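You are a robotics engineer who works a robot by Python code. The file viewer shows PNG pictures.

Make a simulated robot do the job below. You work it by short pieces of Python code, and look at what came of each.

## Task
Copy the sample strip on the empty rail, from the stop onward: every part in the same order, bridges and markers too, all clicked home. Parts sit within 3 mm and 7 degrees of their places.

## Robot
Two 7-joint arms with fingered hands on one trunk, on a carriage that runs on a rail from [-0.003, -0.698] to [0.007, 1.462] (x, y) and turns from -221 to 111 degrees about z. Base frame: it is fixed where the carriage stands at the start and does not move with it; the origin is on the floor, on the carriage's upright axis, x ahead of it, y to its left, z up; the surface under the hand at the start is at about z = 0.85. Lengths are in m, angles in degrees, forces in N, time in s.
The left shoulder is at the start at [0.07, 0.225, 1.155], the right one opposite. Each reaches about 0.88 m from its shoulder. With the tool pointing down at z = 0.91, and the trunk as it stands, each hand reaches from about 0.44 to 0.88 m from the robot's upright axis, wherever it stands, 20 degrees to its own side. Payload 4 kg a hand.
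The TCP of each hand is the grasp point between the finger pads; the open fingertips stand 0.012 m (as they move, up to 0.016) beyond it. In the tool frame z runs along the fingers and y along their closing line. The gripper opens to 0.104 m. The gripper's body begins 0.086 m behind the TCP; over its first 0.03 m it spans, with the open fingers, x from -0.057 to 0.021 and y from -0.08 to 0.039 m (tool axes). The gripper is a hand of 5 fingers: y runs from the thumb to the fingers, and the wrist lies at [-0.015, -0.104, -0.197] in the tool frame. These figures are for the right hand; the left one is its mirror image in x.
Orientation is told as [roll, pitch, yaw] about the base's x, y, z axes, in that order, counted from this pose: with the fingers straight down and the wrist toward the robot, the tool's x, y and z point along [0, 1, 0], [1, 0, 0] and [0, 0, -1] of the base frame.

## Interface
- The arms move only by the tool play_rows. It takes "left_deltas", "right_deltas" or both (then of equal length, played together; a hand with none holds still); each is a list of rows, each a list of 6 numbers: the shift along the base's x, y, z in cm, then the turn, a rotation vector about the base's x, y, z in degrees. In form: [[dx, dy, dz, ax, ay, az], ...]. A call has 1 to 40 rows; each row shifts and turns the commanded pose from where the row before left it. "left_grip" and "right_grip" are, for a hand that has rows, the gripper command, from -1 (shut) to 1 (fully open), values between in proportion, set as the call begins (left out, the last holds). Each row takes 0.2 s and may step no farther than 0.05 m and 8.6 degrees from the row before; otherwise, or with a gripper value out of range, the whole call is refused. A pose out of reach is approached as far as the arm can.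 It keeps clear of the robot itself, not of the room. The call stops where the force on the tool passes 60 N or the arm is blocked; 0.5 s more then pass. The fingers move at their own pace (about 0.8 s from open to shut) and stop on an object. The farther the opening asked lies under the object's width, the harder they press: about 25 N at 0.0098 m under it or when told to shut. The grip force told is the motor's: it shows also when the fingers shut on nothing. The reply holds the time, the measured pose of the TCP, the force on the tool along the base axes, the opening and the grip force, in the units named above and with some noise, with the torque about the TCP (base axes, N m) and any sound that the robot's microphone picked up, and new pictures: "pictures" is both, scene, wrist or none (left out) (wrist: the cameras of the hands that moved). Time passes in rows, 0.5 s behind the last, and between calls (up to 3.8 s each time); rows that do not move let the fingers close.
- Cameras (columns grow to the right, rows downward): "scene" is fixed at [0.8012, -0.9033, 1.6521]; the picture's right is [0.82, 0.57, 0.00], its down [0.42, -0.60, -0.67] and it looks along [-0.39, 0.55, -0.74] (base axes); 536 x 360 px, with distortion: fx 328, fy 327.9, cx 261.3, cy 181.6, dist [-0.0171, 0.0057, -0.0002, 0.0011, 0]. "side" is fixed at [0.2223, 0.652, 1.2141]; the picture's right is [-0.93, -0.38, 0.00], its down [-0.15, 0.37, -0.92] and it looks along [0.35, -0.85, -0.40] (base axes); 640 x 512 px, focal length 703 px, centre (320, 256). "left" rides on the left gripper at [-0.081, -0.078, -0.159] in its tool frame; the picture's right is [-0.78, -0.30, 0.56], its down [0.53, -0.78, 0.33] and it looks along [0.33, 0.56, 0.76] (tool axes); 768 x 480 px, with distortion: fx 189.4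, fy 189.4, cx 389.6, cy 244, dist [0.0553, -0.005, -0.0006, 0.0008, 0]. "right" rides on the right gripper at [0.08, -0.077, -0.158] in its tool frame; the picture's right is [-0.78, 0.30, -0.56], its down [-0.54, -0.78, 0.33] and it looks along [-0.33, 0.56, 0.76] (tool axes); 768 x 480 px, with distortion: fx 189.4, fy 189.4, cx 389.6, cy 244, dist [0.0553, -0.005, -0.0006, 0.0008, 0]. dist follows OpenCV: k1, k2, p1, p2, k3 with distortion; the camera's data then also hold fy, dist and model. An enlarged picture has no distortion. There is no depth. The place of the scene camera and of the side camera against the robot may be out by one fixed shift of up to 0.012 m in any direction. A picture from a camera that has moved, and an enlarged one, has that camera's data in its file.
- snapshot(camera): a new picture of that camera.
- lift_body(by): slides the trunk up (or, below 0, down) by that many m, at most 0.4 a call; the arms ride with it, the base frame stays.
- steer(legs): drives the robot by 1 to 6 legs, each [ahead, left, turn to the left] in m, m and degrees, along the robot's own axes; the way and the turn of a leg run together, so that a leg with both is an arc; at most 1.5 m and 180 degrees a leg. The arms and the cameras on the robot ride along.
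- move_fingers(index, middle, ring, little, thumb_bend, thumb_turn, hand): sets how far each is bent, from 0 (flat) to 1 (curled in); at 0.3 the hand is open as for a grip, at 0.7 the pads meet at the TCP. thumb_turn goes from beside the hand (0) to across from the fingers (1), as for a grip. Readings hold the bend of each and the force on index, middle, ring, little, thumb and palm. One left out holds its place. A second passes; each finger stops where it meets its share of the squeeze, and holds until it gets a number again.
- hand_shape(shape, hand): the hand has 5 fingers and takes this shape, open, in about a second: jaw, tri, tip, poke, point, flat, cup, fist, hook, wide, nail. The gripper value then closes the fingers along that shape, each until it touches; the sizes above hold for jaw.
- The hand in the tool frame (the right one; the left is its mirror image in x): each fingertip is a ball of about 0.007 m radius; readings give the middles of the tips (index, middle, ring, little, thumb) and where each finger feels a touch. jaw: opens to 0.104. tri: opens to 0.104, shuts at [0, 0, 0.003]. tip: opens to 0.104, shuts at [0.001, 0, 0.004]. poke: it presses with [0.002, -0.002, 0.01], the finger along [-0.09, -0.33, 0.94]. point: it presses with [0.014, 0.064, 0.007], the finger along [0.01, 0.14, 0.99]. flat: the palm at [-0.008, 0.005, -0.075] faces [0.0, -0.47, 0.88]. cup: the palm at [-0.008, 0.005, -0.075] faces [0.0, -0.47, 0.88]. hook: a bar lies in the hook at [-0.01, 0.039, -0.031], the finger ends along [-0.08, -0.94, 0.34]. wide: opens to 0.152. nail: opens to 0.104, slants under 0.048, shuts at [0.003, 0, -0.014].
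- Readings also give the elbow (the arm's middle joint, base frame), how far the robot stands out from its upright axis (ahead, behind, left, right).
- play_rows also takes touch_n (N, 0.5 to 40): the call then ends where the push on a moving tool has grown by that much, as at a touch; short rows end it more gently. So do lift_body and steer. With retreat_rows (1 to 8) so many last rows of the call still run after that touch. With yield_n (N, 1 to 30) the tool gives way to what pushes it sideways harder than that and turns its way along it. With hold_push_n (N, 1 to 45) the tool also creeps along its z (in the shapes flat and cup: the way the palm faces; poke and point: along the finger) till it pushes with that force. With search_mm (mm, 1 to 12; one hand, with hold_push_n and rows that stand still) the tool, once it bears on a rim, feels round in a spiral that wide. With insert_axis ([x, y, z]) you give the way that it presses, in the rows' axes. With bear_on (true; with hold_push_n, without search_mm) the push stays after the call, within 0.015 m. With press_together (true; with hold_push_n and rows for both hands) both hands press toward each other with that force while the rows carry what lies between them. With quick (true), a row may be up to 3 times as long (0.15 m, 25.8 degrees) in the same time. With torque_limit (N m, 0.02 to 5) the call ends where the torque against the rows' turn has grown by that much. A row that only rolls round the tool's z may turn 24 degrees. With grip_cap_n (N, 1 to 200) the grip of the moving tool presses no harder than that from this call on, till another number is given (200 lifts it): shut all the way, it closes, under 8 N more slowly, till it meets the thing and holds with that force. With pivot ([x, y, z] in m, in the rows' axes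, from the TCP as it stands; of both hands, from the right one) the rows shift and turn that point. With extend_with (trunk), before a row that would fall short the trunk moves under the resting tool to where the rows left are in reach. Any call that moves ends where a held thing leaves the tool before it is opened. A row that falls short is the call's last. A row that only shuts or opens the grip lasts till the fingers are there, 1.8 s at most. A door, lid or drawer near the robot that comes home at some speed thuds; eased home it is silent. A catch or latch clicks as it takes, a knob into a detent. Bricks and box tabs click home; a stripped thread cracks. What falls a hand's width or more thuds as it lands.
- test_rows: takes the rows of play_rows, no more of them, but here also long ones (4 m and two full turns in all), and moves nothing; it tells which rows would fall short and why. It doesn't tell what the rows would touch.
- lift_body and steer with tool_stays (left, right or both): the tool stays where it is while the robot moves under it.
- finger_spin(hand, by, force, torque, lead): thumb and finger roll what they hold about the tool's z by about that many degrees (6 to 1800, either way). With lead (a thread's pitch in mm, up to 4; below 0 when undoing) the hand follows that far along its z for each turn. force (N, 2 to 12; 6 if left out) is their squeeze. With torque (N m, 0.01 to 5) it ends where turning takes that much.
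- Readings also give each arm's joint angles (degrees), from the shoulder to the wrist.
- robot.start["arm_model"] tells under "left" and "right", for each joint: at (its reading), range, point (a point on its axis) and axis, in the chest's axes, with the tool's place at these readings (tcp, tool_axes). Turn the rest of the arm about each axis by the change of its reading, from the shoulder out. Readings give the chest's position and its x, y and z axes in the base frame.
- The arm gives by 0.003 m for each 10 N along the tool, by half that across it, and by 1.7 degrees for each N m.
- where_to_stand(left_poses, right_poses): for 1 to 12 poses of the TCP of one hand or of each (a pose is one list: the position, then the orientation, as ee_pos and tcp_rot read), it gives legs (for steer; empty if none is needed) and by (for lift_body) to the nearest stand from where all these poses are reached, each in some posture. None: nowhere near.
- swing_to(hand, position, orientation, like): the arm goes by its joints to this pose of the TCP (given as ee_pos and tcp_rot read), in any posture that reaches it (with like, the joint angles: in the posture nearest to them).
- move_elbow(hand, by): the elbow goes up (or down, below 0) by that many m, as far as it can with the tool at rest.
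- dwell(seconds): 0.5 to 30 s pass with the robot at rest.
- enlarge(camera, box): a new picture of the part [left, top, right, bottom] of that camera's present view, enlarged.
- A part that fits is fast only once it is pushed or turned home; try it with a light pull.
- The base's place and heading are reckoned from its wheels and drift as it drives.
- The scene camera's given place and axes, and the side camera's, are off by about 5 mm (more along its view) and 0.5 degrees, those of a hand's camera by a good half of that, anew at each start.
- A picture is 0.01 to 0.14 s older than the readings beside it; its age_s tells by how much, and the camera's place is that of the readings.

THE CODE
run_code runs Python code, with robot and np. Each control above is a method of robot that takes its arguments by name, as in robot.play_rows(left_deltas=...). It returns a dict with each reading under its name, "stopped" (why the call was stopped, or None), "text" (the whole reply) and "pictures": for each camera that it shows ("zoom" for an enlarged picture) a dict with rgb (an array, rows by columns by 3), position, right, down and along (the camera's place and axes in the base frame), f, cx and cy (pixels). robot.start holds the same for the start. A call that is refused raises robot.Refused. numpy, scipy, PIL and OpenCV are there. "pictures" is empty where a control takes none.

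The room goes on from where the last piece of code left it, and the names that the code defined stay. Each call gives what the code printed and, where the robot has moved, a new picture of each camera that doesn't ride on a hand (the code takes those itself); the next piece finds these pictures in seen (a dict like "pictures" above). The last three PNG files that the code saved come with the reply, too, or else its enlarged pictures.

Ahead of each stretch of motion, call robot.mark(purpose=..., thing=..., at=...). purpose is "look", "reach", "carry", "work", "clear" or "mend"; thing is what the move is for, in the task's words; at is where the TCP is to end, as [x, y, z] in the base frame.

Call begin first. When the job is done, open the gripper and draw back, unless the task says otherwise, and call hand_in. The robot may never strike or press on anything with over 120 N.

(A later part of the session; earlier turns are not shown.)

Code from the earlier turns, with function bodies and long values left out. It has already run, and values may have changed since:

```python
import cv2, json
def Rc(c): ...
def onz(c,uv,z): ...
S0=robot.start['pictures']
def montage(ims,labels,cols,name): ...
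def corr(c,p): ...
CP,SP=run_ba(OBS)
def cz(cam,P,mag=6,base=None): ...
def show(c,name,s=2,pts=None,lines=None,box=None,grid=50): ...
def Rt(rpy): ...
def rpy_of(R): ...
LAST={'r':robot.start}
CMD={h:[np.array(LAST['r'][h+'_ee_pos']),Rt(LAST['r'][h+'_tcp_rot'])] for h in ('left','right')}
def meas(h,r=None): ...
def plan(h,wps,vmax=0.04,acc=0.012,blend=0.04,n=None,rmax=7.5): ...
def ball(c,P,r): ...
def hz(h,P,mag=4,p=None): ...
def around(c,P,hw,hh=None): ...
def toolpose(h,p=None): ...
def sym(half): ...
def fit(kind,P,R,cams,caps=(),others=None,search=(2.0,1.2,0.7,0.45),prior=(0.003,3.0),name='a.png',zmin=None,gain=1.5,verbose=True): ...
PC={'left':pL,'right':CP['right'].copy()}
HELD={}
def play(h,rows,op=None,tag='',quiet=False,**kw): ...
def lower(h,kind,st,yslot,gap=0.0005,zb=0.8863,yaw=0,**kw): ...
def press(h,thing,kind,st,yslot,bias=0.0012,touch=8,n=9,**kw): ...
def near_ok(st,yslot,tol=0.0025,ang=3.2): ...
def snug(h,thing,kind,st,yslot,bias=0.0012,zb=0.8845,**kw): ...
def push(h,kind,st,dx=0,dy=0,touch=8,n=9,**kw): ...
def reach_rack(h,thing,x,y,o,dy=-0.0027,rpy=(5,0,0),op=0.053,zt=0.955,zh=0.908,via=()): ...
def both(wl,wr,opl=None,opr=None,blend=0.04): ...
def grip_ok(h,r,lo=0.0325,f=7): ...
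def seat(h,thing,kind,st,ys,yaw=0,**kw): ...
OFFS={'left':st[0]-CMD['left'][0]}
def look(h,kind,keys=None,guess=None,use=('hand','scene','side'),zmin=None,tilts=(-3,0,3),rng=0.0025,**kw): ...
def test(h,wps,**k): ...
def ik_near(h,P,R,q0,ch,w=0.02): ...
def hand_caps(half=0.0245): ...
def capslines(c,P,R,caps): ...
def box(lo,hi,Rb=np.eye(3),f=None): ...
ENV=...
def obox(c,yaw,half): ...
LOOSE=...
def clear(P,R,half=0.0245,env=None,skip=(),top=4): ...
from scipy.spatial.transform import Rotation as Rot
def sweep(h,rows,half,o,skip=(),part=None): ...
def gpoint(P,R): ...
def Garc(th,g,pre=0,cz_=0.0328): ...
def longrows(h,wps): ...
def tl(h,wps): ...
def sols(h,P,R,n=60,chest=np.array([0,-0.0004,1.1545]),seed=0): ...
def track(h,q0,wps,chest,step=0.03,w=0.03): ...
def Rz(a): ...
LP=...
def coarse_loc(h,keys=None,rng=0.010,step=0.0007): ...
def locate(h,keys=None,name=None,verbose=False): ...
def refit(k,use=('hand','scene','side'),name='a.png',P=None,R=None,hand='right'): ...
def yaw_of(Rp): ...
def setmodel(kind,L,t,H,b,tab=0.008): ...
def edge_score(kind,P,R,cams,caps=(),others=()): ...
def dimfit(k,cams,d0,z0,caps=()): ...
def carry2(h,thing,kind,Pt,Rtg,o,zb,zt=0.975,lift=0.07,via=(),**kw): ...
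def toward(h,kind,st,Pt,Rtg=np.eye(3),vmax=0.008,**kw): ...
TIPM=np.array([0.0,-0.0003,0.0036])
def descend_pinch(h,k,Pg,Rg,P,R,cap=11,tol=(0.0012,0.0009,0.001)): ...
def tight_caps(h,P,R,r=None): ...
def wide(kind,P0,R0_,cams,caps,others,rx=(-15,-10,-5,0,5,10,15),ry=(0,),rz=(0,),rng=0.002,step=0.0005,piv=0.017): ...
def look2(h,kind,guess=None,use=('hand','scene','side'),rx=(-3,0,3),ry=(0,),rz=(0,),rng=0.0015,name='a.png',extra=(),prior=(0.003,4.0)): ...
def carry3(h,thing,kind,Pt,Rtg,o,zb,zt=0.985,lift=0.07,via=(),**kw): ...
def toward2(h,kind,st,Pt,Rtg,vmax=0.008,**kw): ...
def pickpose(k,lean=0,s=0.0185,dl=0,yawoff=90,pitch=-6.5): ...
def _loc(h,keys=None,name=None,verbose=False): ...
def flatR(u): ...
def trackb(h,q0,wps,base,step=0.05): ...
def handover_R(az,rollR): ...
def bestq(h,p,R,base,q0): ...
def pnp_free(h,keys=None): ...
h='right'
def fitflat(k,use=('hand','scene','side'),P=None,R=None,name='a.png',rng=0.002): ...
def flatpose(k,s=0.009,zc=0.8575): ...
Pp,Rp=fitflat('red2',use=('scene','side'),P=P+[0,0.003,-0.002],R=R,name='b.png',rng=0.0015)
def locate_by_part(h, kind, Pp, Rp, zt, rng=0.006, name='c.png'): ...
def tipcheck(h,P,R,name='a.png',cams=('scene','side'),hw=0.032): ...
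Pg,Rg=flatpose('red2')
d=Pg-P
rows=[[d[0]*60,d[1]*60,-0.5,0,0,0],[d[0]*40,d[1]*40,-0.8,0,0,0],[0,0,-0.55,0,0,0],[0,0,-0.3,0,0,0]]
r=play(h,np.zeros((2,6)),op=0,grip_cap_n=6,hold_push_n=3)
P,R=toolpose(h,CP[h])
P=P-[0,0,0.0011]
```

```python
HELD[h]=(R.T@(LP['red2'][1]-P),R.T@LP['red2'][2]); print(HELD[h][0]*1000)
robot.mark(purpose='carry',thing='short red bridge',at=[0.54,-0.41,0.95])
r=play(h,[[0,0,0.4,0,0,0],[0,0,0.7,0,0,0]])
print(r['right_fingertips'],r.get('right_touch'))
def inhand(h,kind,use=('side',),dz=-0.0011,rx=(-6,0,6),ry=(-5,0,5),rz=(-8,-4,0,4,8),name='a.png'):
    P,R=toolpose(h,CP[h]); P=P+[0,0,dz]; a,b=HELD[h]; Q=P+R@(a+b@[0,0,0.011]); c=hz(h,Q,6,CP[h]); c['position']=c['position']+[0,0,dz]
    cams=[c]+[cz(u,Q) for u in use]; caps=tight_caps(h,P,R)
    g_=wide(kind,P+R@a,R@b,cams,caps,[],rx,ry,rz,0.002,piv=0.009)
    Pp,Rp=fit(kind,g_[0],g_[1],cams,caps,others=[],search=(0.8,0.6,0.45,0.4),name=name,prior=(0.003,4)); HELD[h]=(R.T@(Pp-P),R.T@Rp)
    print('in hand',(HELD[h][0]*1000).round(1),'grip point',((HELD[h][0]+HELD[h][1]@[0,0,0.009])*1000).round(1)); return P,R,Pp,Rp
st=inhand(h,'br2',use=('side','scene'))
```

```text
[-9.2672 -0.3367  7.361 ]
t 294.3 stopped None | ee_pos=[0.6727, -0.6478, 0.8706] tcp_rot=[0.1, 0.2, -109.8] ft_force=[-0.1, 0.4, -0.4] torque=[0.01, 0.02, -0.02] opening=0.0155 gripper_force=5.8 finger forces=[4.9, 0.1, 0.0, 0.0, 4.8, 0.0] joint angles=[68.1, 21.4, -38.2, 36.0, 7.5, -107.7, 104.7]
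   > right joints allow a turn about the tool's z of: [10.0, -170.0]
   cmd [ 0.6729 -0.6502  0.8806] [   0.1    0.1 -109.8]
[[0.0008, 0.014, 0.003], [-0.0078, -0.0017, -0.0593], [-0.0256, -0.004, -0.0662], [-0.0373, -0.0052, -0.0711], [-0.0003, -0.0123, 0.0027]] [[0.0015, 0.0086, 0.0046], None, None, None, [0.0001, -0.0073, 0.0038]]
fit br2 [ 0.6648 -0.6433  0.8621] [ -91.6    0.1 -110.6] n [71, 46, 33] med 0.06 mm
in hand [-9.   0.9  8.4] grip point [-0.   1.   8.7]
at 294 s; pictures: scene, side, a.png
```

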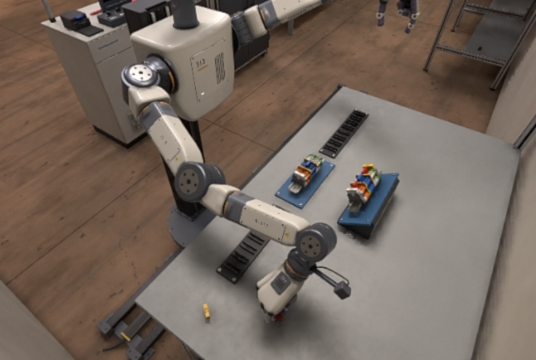

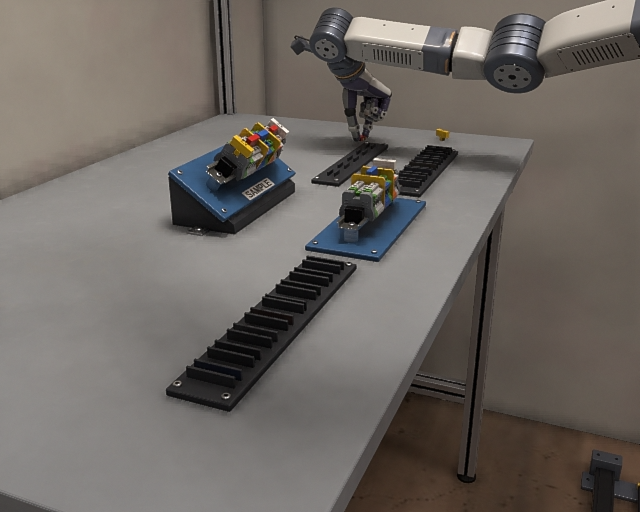

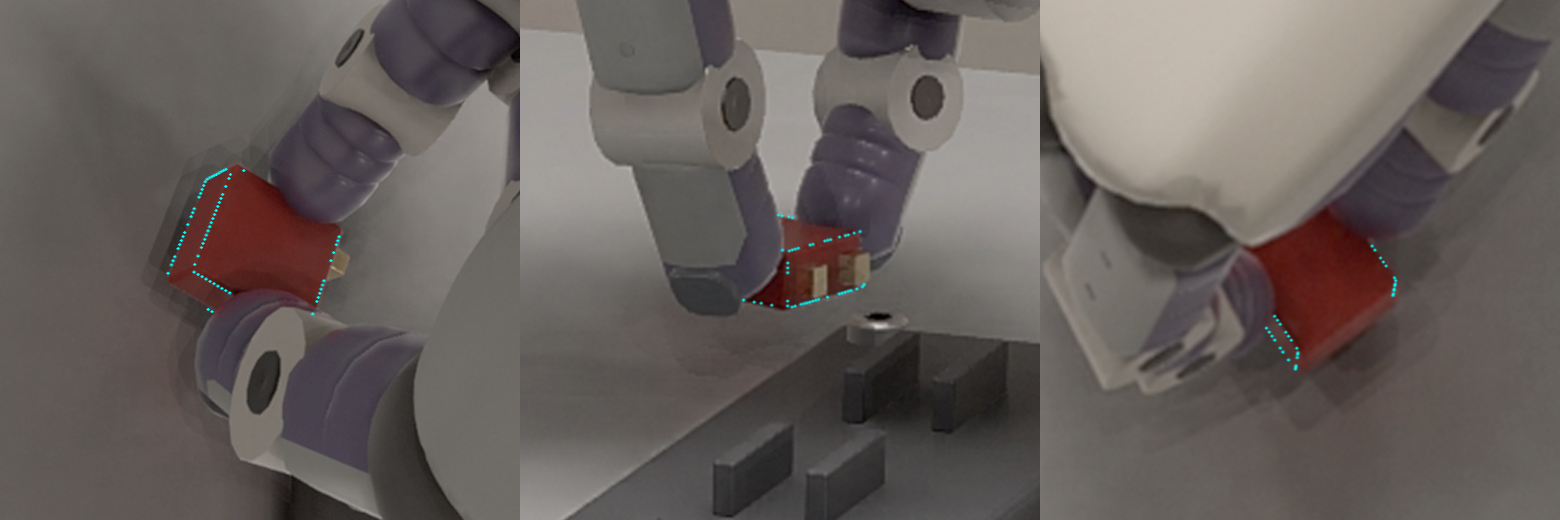

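```python
def caps_w(h,P,R,half):
    m=np.array([1 if h=='right' else -1,1,1]); return [(n,R@(a*m)+P,R@(b*m)+P,rad) for n,a,b,rad in hand_caps(half)]
def clearh(h,P,R,half,skip=(),top=2):
    out=[]
    for n,a,b,rad in caps_w(h,P,R,half):
        X=a+(b-a)*np.linspace(0,1,12)[:,None]
        for k,(c,Rb,hh) in (ENV|LOOSE).items():
            if k in skip: continue
            q=abs((X-c)@Rb)-hh; out.append((round(float((np.linalg.norm(np.maximum(q,0),axis=1)+np.minimum(q.max(1),0)).min()-rad)*1000,1),n,k))
    return sorted(out)[:top]
def handhand(PR,RR,hR,PL,RL,hL,top=4):
    out=[]; s=np.linspace(0,1,14)[:,None]
    for n,a,b,ra in caps_w('right',PR,RR,hR):
        for m,c,d,rb in caps_w('left',PL,RL,hL):
            D=np.linalg.norm((a+(b-a)*s)[:,None]-(c+(d-c)*s)[None],axis=2).min()-ra-rb; out.append((round(float(D)*1000,1),n,m))
    return sorted(out)[:top]
LOOSE.pop('red2',None)
def left_goal(Pp,Rp,RR,s=0.0182,dl=0.0,pitch=-5):
    zL=-Rp[:,2]; yL=Rp[:,1]*np.sign(Rp[:,1]@-RR[:,2]); RL=np.c_[np.cross(yL,zL),yL,zL]@Rot.from_euler('x',pitch,degrees=True).as_matrix()
    G=Pp+Rp[:,2]*s+RL[:,0]*dl; return G-RL@TIPM,RL
HP=np.array([0.575,-0.475,0.925]); RR=Rz(20)@Rt((50,0,0))
a_,b_=np.array([-0.009,0.0005,0.008]),HELD['right'][1]
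PL,RL=left_goal(HP+RR@a_,RR@b_,RR); print(PL,rpy_of(RL))
print(handhand(HP,RR,0.0132,PL,RL,0.0165)); print(handhand(HP,RR,0.0132,PL,RL,0.009)); print(handhand(HP,RR,0.018,PL,RL,0.009))
print(clearh('left',PL,RL,0.0165),clearh('right',HP,RR,0.0132))
PLpre=PL-RL[:,2]*0.05
oL=np.array([0.001,0.002,-0.007])
wl=[(np.array([0.56,-0.27,1.12])-oL,(0,-22,-42)),(PLpre-RL[:,2]*0.02-oL,RL),(PLpre-oL,None)]
rowsL=plan('left',wl,blend=0.05,vmax=0.048); print(len(rowsL),robot.test_rows(left_deltas=np.r_[rowsL,[np.r_[RL[:,2]*4.9,0,0,0]]].tolist())['text'][:200])
P_,R_=CMD['left']; m=[]
for rw in rowsL:
    P_=P_+rw[:3]/100; R_=Rot.from_rotvec(rw[3:],degrees=True).as_matrix()@R_; m.append(clearh('left',P_+oL,R_,0.0165,top=1)[0])
print(min(m))
oR=np.array([0.001,0.003,-0.006])
wr=[(CMD['right'][0]+[-0.005,0.0,0.035],Rt((3,0,-95))),(np.array([0.61,-0.56,0.925])-oR,Rz(0)@Rt((35,0,0))),(HP-oR,RR)]
rowsR=plan('right',wr,blend=0.03); print(len(rowsR),robot.test_rows(right_deltas=rowsR.tolist())['text'][:300])
```

```text
[ 0.5707 -0.4608  0.9292] [ -1.0346 -46.6481 -69.7018]
[(6.2, 'itip', 'itip'), (6.4, 'i3', 'itip'), (6.9, 'ttip', 'itip'), (8.2, 't3', 'itip')]
[(2.4, 'itip', 'itip'), (3.8, 'ttip', 'itip'), (5.2, 'i3', 'itip'), (6.1, 'itip', 'ttip')]
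[(6.2, 'itip', 'itip'), (7.9, 'ttip', 'itip'), (9.0, 'i3', 'itip'), (9.2, 'itip', 'ttip')]
[(6.1, 'flange', 'X2'), (14.8, 'flange', 'bblue')] [(54.6, 'l1', 'trayribs'), (54.6, 'ttip', 'ribsR')]
17 every row is in reach
left fingertips at the last pose, as now bent (base frame): [[0.578, -0.488, 0.947], [0.565, -0.425, 0.955], [0.578, -0.412, 0.958], [0.588, -0.404, 0.961], [0.561, -0.443, 0.898
(40.5, 'flange', 'bblue')
22 every row is in reach
right fingertips at the last pose, as now bent (base frame): [[0.586, -0.47, 0.92], [0.589, -0.525, 0.953], [0.592, -0.541, 0.945], [0.594, -0.552, 0.939], [0.56, -0.479, 0.92]]
at 294 s; pictures: scene, side
```

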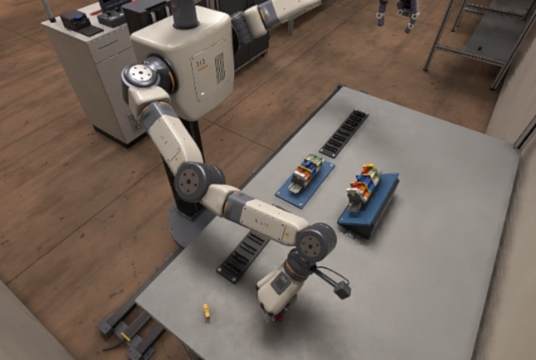

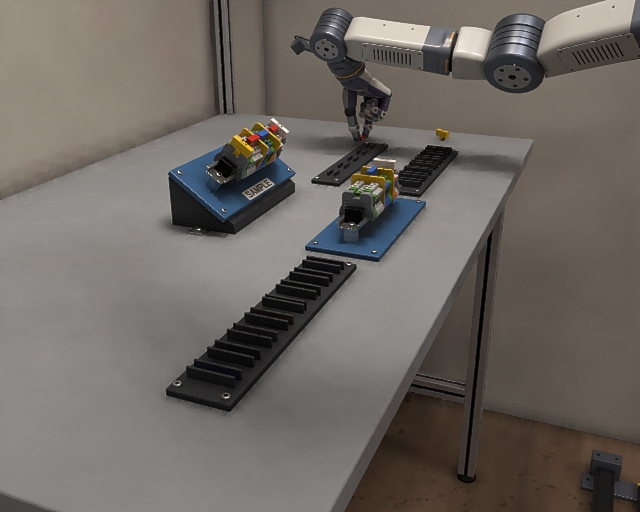

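```python
HP=np.array([0.575,-0.475,0.928]); RR=Rz(20)@Rt((66,0,0))
PL,RL=left_goal(HP+RR@a_,RR@b_,RR); print(PL,rpy_of(RL))
print(handhand(HP,RR,0.0132,PL,RL,0.009,top=2),clearh('left',PL,RL,0.0165),clearh('right',HP,RR,0.0132))
PLpre=PL-RL[:,2]*0.055
wl=[(np.array([0.56,-0.29,1.13])-oL,(0,-16,-42)),(PLpre-RL[:,2]*0.02-oL,RL),(PLpre-oL,None)]
rowsL=plan('left',wl,blend=0.05,vmax=0.048); tL=robot.test_rows(left_deltas=np.r_[rowsL,[np.r_[RL[:,2]*3,0,0,0]]*2].tolist())['text']; print(len(rowsL),tL[:100])
wr=[(CMD['right'][0]+[-0.005,0.0,0.035],Rt((3,0,-95))),(np.array([0.61,-0.56,0.925])-oR,Rz(0)@Rt((45,0,0))),(HP-oR,RR)]
rowsR=plan('right',wr,blend=0.03); tR=robot.test_rows(right_deltas=rowsR.tolist())['text']; print(len(rowsR),tR[:200])
if 'every row is in reach' in tL and 'every row is in reach' in tR:
    robot.mark(purpose='reach',thing='short red bridge',at=PL.round(4).tolist())
    r=play('left',rowsL,op=0.020); print(r['right_fingertips'],r.get('right_touch'),r['right_finger forces'],r['right_opening'])
    st=inhand('right','br2',use=('side','scene'),rx=(-3,0,3),ry=(0,),rz=(-3,0,3))
    PLm,RLm=locate('left',verbose=True)
```

```text
[ 0.5713 -0.4624  0.9362] [ -0.9391 -30.6482 -69.762 ]
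[(2.4, 'itip', 'itip'), (3.8, 'ttip', 'itip')] [(58.7, 'ttip', 'ribsR'), (61.4, 't3', 'ribsR')] [(40.8, 'l1', 'trayribs'), (41.0, 'l2', 'trayribs')]
16 every row is in reach
left fingertips at the last pose, as now bent (base frame): [[0.581, -0.498, 0
23 every row is in reach
right fingertips at the last pose, as now bent (base frame): [[0.586, -0.469, 0.924], [0.591, -0.531, 0.942], [0.594, -0.544, 0.929], [0.595, -0.554, 0.92], [0.561, -0.478, 0.924
t 298.0 stopped None | ee_pos=[0.5605, -0.4398, 0.9788] tcp_rot=[-0.8, -30.8, -69.9] ft_force=[-0.2, 0.0, 1.1] torque=[-0.01, 0.01, 0.04] opening=0.0214 gripper_force=0.1 finger forces=[0.0, 0.0, 0.0, 0.0, 0.0, 0.1] joint angles=[76.9, 8.4, -83.2, 82.7, 70.9, -25.4, 6.7]
   > left joints allow a turn about the tool's z of: [0.0, 0.0]
   cmd [ 0.5614 -0.4378  0.9905] [ -0.9 -30.6 -69.8]
[[-0.0002, 0.0141, 0.0047], [-0.0078, -0.0017, -0.0593], [-0.0256, -0.004, -0.0662], [-0.0373, -0.0052, -0.0711], [-0.0003, -0.0123, 0.0027]] [[-0.0001, 0.0092, 0.0045], None, None, None, [-0.0001, -0.0066, 0.0041]] [4.8, 0.0, 0.0, 0.0, 4.7, 0.0] 0.0141
fit br2 [ 0.6651 -0.6428  0.8628] [ -92.8    3.  -110.1] n [82, 9, 40] med 0.04 mm
in hand [-9.1  0.8  7.8] grip point [-0.1  0.8  8.3]
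['R0', 'R1', 'R2', 'R3', 'S0', 'S1', 'S2', 'S3', 'U2', 'U3'] [0.1 0.1 0.2 0.2 0.3 0.2 0.1 0.1 0.4 0.3]
tool [ 0.5622 -0.4375  0.9775] [ -0.7  -30.72 -69.96] off [  0.7   0.3 -13. ] screws 10 err 0.4
at 298 s; pictures: scene, side, a.png
```

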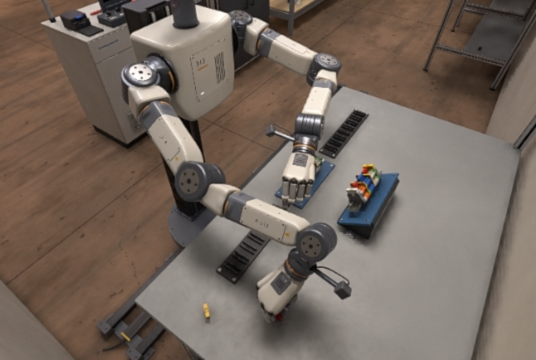

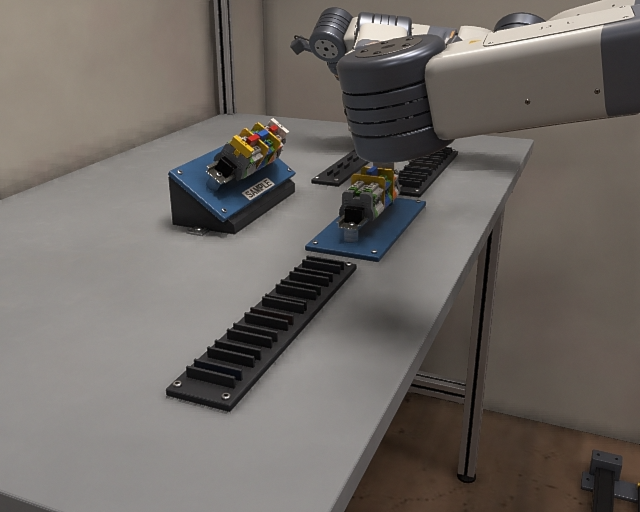

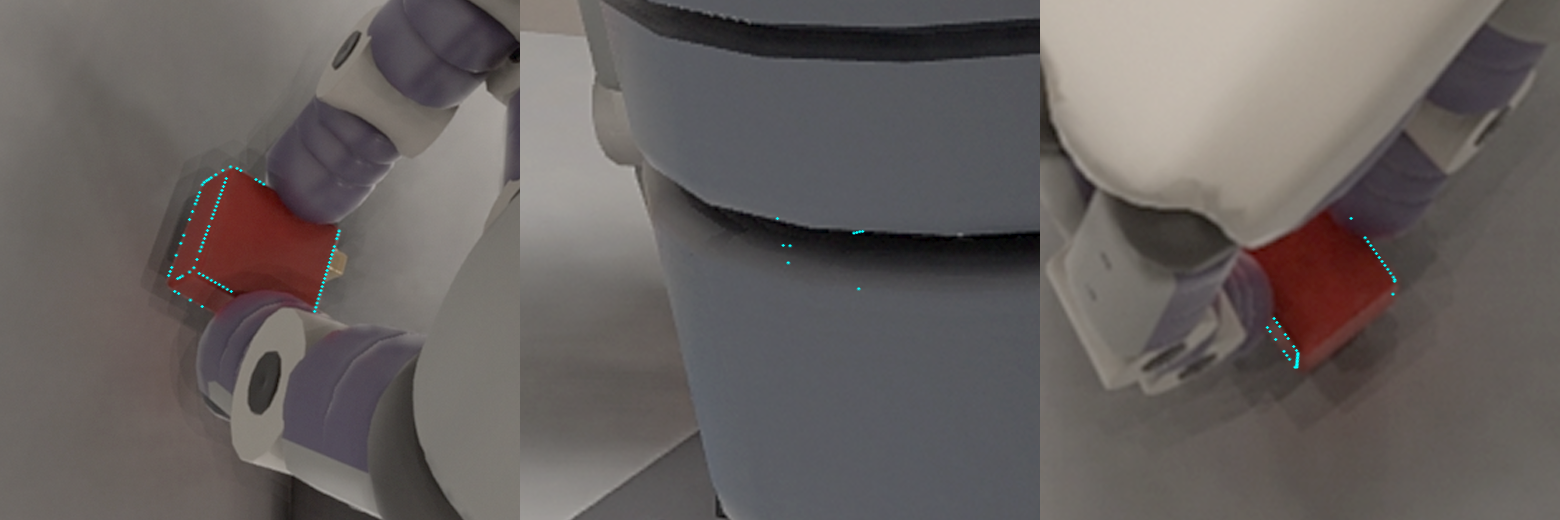

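```python
wr=[(CMD['right'][0]+[-0.005,0.0,0.035],Rt((3,0,-95))),(np.array([0.61,-0.56,0.925])-oR,Rz(0)@Rt((45,0,0))),(HP-oR,RR)]
rowsR=plan('right',wr,blend=0.03); P_,R_=CMD['right']; m=[]; m2=[]
for rw in rowsR:
    P_=P_+rw[:3]/100; R_=Rot.from_rotvec(rw[3:],degrees=True).as_matrix()@R_; m.append(handhand(P_+oR,R_,0.0132,PLm,RLm,0.018,top=1)[0]); m2.append(clearh('right',P_+oR,R_,0.0132,top=1)[0])
print(min(m),m2[::3],LAST['r']['left_elbow'])
if min(m)[0]>20:
    robot.mark(purpose='carry',thing='short red bridge',at=HP.tolist())
    r=play('right',rowsR); print(r['right_fingertips'],r.get('right_touch'),r['right_elbow'])
    st=look2('right','br2',use=('hand','other'),rx=(-6,0,6),ry=(-4,0,4),rz=(-4,0,4),rng=0.002)
```

```text
(47.0, 'ttip', 'itip') [(16.3, 'ttip', 'tray'), (39.6, 'ttip', 'trayribs'), (41.2, 'ttip', 'trayribs'), (41.0, 'itip', 'trayribs'), (44.6, 'itip', 'trayribs'), (49.0, 'itip', 'trayribs'), (50.0, 'l1', 'trayribs'), (41.3, 'l1', 'trayribs')] [0.4016, 0.0421, 1.0834]
t 302.3 stopped stopped in row 20 (right hand): the held thing left the tool; the commanded pose is now the measured one | ee_pos=[0.6065, -0.5555, 0.9231] tcp_rot=[46.7, 0.5, 0.3] ft_force=[0.0, 0.3, 0.5] torque=[0.0, 0.0, -0.04] opening=0.0001 gripper_force=1.4 finger forces=[0.0, 0.1, 0.1, 0.0, 0.1, 0.1] joint angles=[28.7, 47.7, -7.0, 81.1, 88.3, -67.7, 12.4]
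   > right joints allow a turn about the tool's z of: [140.0, -80.0]
   > stopped in row 20 (right hand): the held thing left the tool; the commanded pose is now the measured one
   cmd [ 0.6064 -0.5583  0.933 ] [46.7  0.5  0.3]
[[0.0008, 0.0081, 0.0046], [-0.009, -0.0044, -0.0468], [-0.0248, -0.0061, -0.0557], [-0.0362, -0.0092, -0.0615], [-0.0006, -0.0056, 0.0031]] None [0.1961, -0.6834, 0.9624]
tool [ 0.5622 -0.4373  0.9782] [ -0.67 -30.73 -69.92] off [  0.8   0.4 -12.3] screws 9 err 0.4
tool [ 0.6092 -0.5518  0.9205] [46.8   0.65  0.37] off [  2.7   6.5 -12.4] screws 6 err 0.5
fit br2 [ 0.6105 -0.5514  0.9087] [-39.3   7.    5.5] n [13, 30] med 0.04 mm
in hand [-8.4  1.4  8.4]
at 302 s; pictures: scene, side, a.png
```

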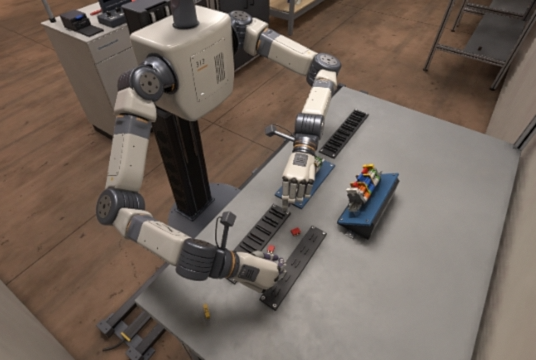

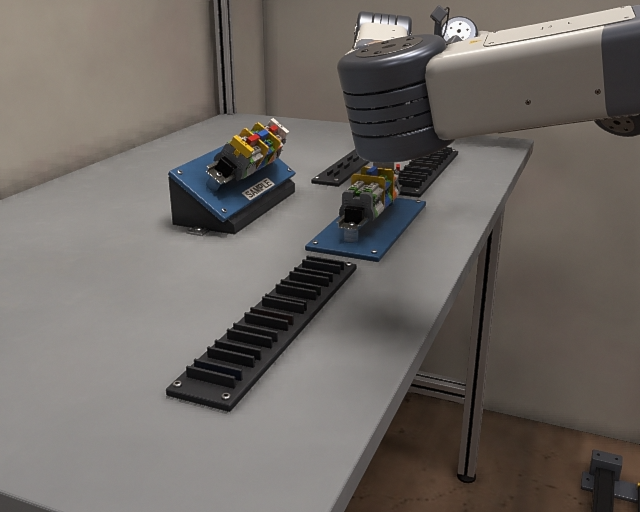

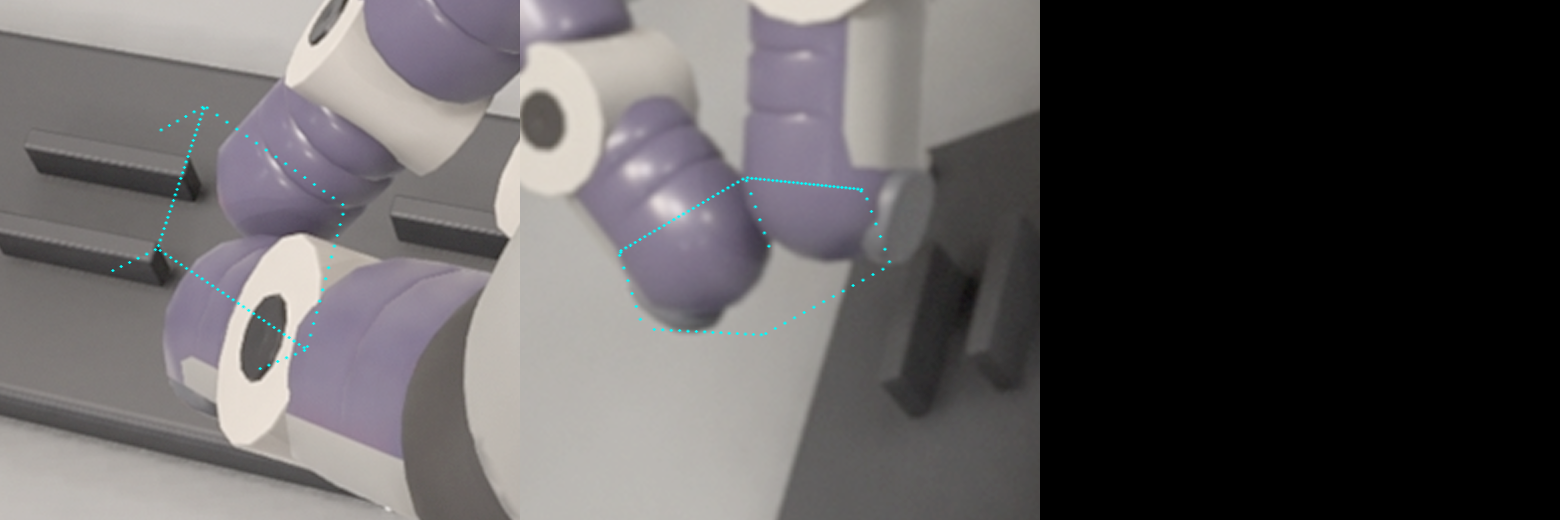

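```python
sc_=corr(S0['scene'],CP['scene']); Q=onz(sc_,np.array([271.,248.]),0.855); print(Q)
cs=cz('scene',Q); cl_=hz('left',Q,6,PC['left']); cr_=hz('right',Q,6,PC['right'])
montage([cv2.resize(show(c,None,s=3,box=around(c,Q,0.04*c['f']/((Q-c['position'])@c['along']))),(520,520)) if False else cv2.resize(show(c,None,s=260/(0.04*c['f']/((Q-c['position'])@c['along'])),box=around(c,Q,0.04*c['f']/((Q-c['position'])@c['along']))),(520,520)) for c in (cs,cl_,cr_)],['scene','left','right'],3,'a.png')
print(LAST['r']['text'][-600:])
```

```text
[ 0.5586 -0.5004  0.855 ]
8, -0.0061, -0.0557], [-0.0362, -0.0092, -0.0615], [-0.0006, -0.0056, 0.0031]]
right_joint angles: [28.7, 47.7, -7.0, 81.1, 88.3, -67.7, 12.4]
right_elbow: [0.1961, -0.6834, 0.9624]
right joints allow a turn about the tool's z of: [140.0, -80.0]
trunk travel left (down, up): [-0.652, 0.288]
robot x, y, heading: [-0.0002, -0.208, 0.3]
stands out: [0.651, 0.228, 1.892, 0.71]
chest position: [-0.0018, -0.2097, 1.157]
chest axes: [[1.0, 0.0, 0.0006], [0.0, 1.0, 0.0002], [-0.0006, -0.0002, 1.0]]
stopped in row 20 (right hand): the held thing left the tool; the commanded pose is now the measured one
at 302 s; pictures: a.png
```

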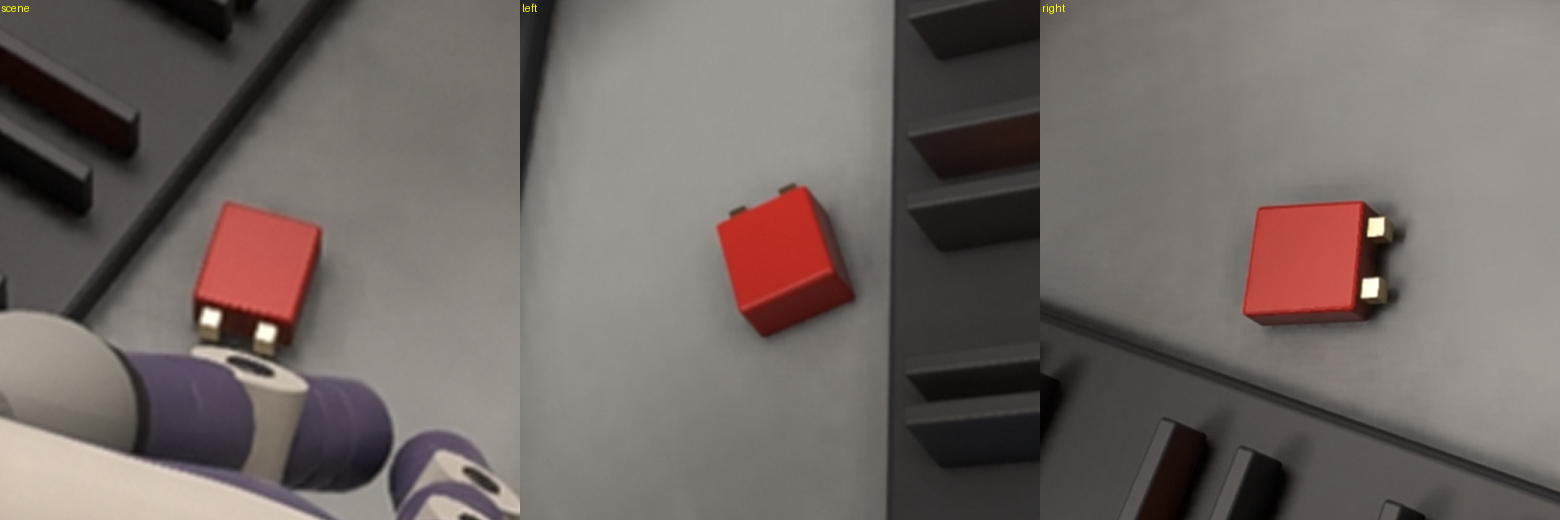

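```python
h='right'
a=np.radians(110); R2=flatR([np.cos(a),np.sin(a),0]); P2=np.r_[Q[:2],0.8531]-R2[:,2]*0.011
cams=[cs,cl_,cr_]
g_=wide('br2',P2,R2,cams,[],[],rx=(0,),ry=(-10,-5,0,5,10),rz=(0,),rng=0.004,step=0.0007,piv=0.011)
Pp,Rp=fit('br2',g_[0],g_[1],cams,[],others=[],search=(1.0,0.7,0.5,0.4),name='a.png',prior=(0.003,2)); LP['red2']=('br2',Pp,Rp); print(np.degrees(np.arctan2(Rp[1,2],Rp[0,2])),Pp+Rp[:,2]*0.009)
Qr=np.array([0.6385,-0.503,0.8635]); c1=cz('scene',Qr); c2=hz('left',Qr,6,PC['left']); c3=hz('right',Qr,6,PC['right'])
def boxlines(lo,hi):
    x0,y0,z0=lo; x1,y1,z1=hi; return [np.array([[x0,y0,z1],[x1,y0,z1],[x1,y1,z1],[x0,y1,z1],[x0,y0,z1]])]
L=boxlines((0.632,-0.514,0),(0.635,-0.492,0.8635))+boxlines((0.642,-0.514,0),(0.645,-0.492,0.8635))
def sq(c,Q,hw,n=520,g=1.0,**k):
    w_=hw*c['f']/((Q-c['position'])@c['along']); im=show(c,None,s=n/2/w_,box=around(c,Q,w_),**k); return cv2.resize((255*(im/255.)**(1/g)).astype(np.uint8),(n,n))
montage([sq(c,Qr,0.025,g=1.7,lines=L) for c in (c1,c2,c3)],['scene','left','right'],3,'b.png')
```

```text
fit br2 [ 0.5626 -0.5128  0.8532] [-90.2   0.8  18. ] n [98, 83, 104] med 0.04 mm
108.04517821696804 [ 0.5598 -0.5043  0.8531]
at 302 s; pictures: a.png, b.png
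```

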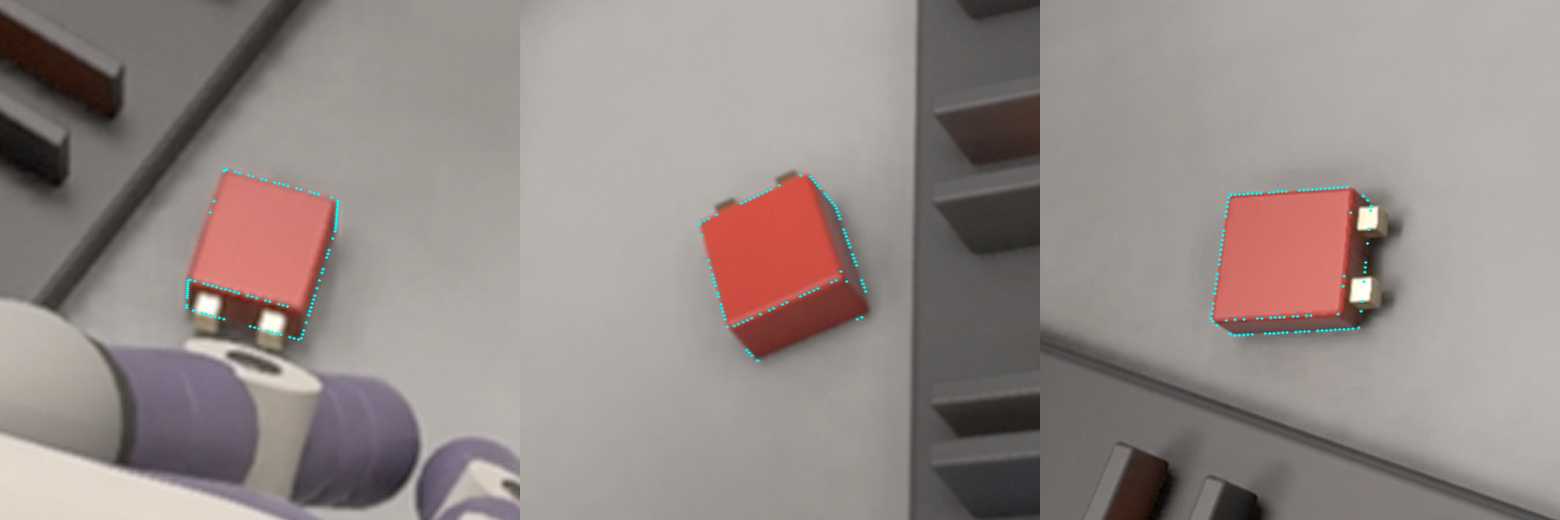

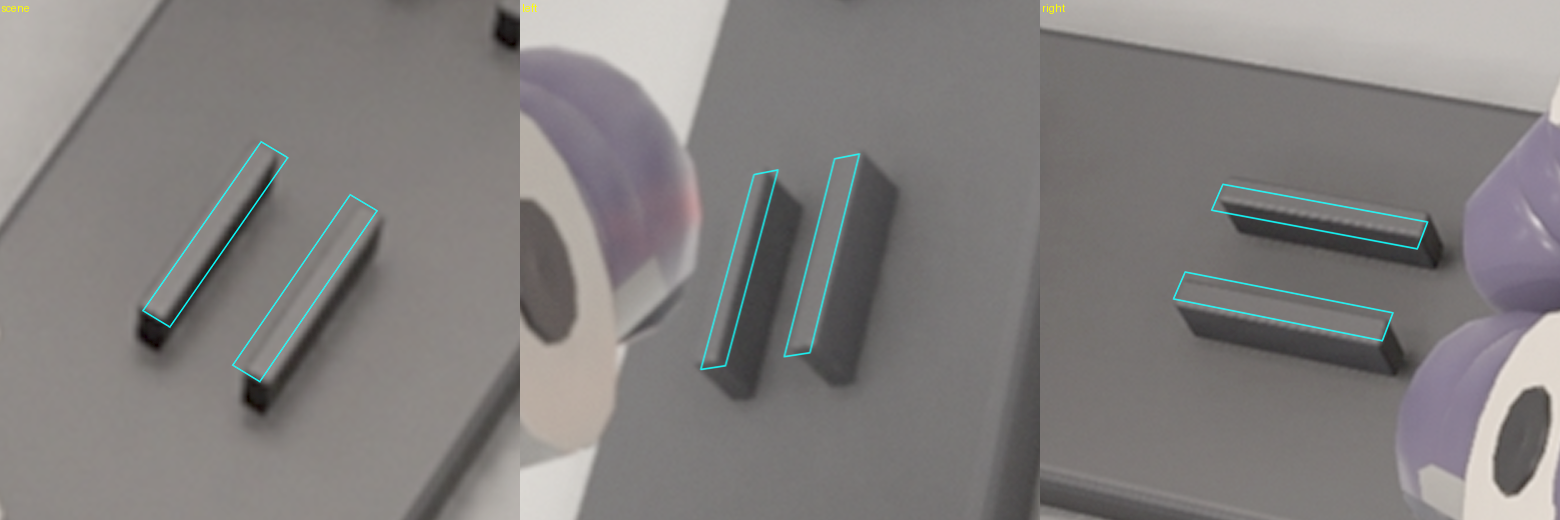

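```python
PLm,RLm=locate('left'); P,R=locate('right')
Pg,Rg=flatpose('red2',s=0.0105); print(Pg,rpy_of(Rg))
yt=Rg[:,1]; P1=Pg+yt*0.005+[0,0,0.016]
PLw=np.array([0.535,-0.335,1.045])
print(handhand(P1,Rg,0.019,PLw,RLm,0.018,top=2),handhand(np.array([0.6387,-0.503,0.9]),Rt((0,0,0)),0.019,PLw,RLm,0.018,top=1),clearh('left',PLw,RLm,0.018))
oR=OFFS['right'].copy(); oL=OFFS['left'].copy()
wl=[(PLw-oL,None)]; wr=[(np.array([0.578,-0.52,0.915])-oR,Rt((10,0,14))),(P1-oR+[0,0,0.004],Rg)]
n=max(len(plan('left',wl)),len(plan('right',wr,blend=0.015))); rl_,rr_=plan('left',wl,n=n),plan('right',wr,n=n,blend=0.015)
a1,b1=CMD['left']; a2,b2=CMD['right']; m=[]
for x,y in zip(rl_,rr_):
    a1=a1+x[:3]/100; a2=a2+y[:3]/100; b2=Rot.from_rotvec(y[3:],degrees=True).as_matrix()@b2; m.append((handhand(a2+oR,b2,0.019,a1+oL,b1,0.018,top=1)[0],clearh('right',a2+oR,b2,0.019,top=1)[0]))
print(m)
if min(x[0][0] for x in m)>25:
    robot.mark(purpose='mend',thing='short red bridge',at=(Pg+yt*0.012).round(4).tolist())
    r=both(wl,wr,opr=0.024,blend=0.015)
    P,R=locate('right',verbose=True); print(R.T@(P-Pg)*1000,r['right_fingertips']); tipcheck('right',P,R,cams=('right','scene'))
```

```text
tool [ 0.5622 -0.4374  0.9782] [ -0.66 -30.73 -69.93] off [  0.8   0.4 -12.3] screws 9 err 0.4
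tool [ 0.6093 -0.5518  0.921 ] [46.69  0.7   0.38] off [  2.8   6.5 -11.9] screws 9 err 0.4
[ 0.5599 -0.5027  0.8611] [ 0.      0.     18.0452]
[(96.4, 'cam', 'idip'), (97.6, 'cam', 'i2')] [(31.2, 'cam', 'i2')] [(103.5, 'ttip', 'X2'), (105.1, 't3', 'X2')]
[((106.0, 'ttip', 'itip'), (47.9, 'itip', 'trayribs')), ((112.9, 'ttip', 'itip'), (47.7, 'itip', 'trayribs')), ((122.7, 'tip_', 'itip'), (47.6, 'itip', 'trayribs')), ((130.1, 'cam', 'ipip'), (48.1, 'itip', 'trayribs')), ((119.2, 'cam', 'ipip'), (49.2, 'itip', 'trayribs')), ((109.1, 'cam', 'ipip'), (47.0, 'ttip', 'ribsR')), ((100.7, 'cam', 'ipip'), (41.3, 'ttip', 'ribsR')), ((96.1, 'cam', 'idip'), (23.9, 'ttip', 'ribsR')), ((95.2, 'cam', 'idip'), (12.8, 'ttip', 'ribsR')), ((95.9, 'cam', 'idip'), (8.9, 'ttip', 'ribsR'))]
t 304.8 stopped None | ee_pos=[0.533, -0.3371, 1.0469] tcp_rot=[-0.9, -30.8, -69.7] ft_force=[-0.7, -0.2, 1.2] torque=[0.02, 0.01, -0.02] opening=0.0214 gripper_force=0.1 finger forces=[0.0, 0.0, 0.1, 0.0, 0.0, 0.0] joint angles=[81.1, 26.1, -78.6, 101.8, 76.6, -31.3, 8.2]
   > left joints allow a turn about the tool's z of: [0.0, -160.0]
   > right joints allow a turn about the tool's z of: [70.0, -180.0]
R [0.5639, -0.5034, 0.883] [32.1, 52.4, -27.0, 107.2, 53.4, -72.2, 13.6]
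['B2', 'B3', 'R0', 'R1', 'R2', 'R3', 'S0', 'S1', 'T1', 'U2', 'U3'] [0.1 0.1 0.1 0.2 0.2 0.2 0.3 0.2 0.2 0.4 0.2]
tool [ 0.5649 -0.5022  0.8811] [-0.06 -0.13 18.  ] off [  3.1   5.3 -11.9] screws 11 err 0.4
[ -1.1755   4.9738 -19.9681] [[0.0007, 0.0178, 0.0041], [-0.009, -0.0044, -0.0468], [-0.0248, -0.0077, -0.0548], [-0.0362, -0.0092, -0.0615], [-0.0008, -0.0201, 0.0029]]
at 305 s; pictures: scene, side, a.png
```

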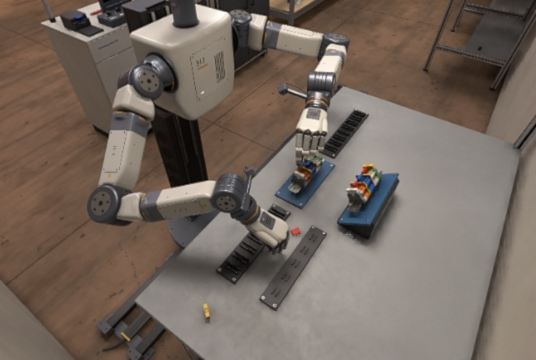

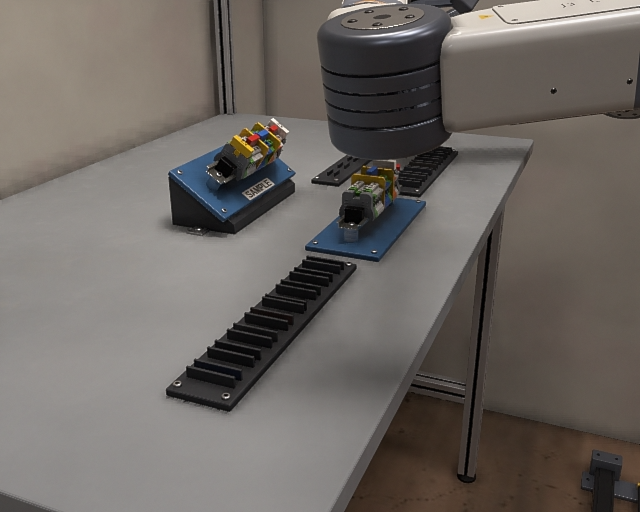

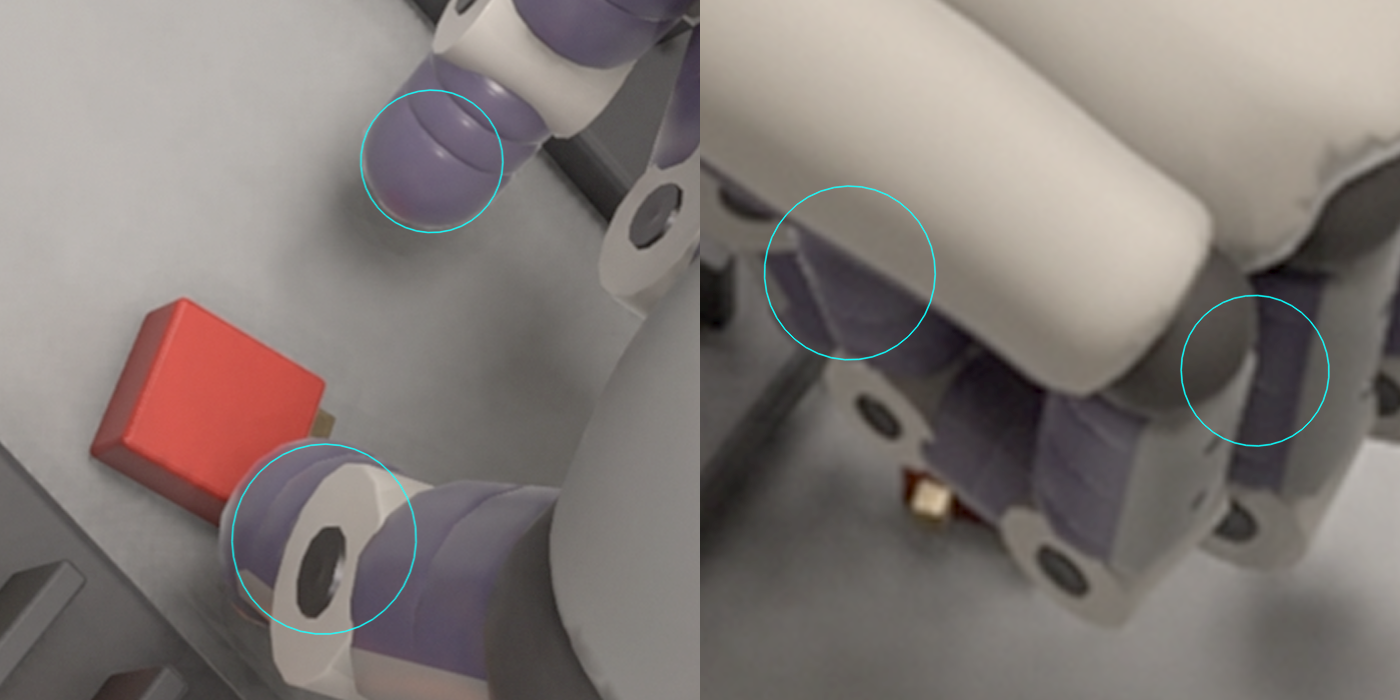

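```python
xt,yt=R[:,0]*[1,1,0],R[:,1]*[1,1,0]; dn=np.array([0,0,-1.])
steps=[xt*0.0012+yt*0.0003+dn*0.005,xt*0.0004+dn*0.006,dn*0.0034,yt*0.003,yt*0.005,yt*0.005,-yt*0.002+dn*0.0005,-yt*0.003+dn*0.002]
r=play(h,[np.r_[s*100,0,0,0] for s in steps],touch_n=5); print(r.get('right_touch'))
P,R=locate(h)
kind,P0_,R0_=LP['red2']; Q=P0_+yt*0.010+R0_[:,2]*0.011; cams=[hz(h,Q,6,PC[h])]; PLm,RLm=locate('left'); cams.append(hz('left',Q,6,PC['left'])); caps=tight_caps(h,P,R)+tight_caps('left',PLm,RLm)
g_=wide('br2',P0_+yt*0.010,R0_,cams,caps,[],rx=(0,),ry=(-15,-10,-5,0,5,10,15),rz=(0,),rng=0.0042,step=0.0007,piv=0.011)
Pp,Rp=fit('br2',g_[0],g_[1],cams,caps,others=[],search=(1.0,0.7,0.5,0.4),name='a.png',prior=(0.003,2)); LP['red2']=('br2',Pp,Rp)
Pg,Rg=flatpose('red2',s=0.0105); print(rpy_of(Rg),R.T@(P-Pg)*1000)
```

```text
t 307.0 stopped None | ee_pos=[0.5712, -0.5005, 0.8658] tcp_rot=[0.0, -0.1, 18.0] ft_force=[-1.0, 0.4, -0.3] torque=[0.0, -0.02, 0.01] opening=0.0232 gripper_force=0.1 finger forces=[0.1, 0.0, 0.0, 0.1, 0.0, 0.0] joint angles=[31.6, 50.7, -28.1, 105.3, 51.7, -70.5, 13.1]
   > right joints allow a turn about the tool's z of: [90.0, -180.0]
   cmd [ 0.5692 -0.5035  0.8761] [-0.  0. 18.]
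None
tool [ 0.5718 -0.4975  0.8645] [ 0.01 -0.17 17.97] off [  2.5   6.  -11.6] screws 11 err 0.3
tool [ 0.5348 -0.3352  1.0444] [ -0.7  -30.75 -69.91] off [  0.5   0.2 -12.9] screws 11 err 0.3
fit br2 [ 0.5733 -0.5094  0.8533] [-89.7   0.2  18. ] n [99, 87] med 0.02 mm
[ 0.      0.     18.0131] [ 1.3144  1.6174 -3.439 ]
at 307 s; pictures: scene, side, a.png
```

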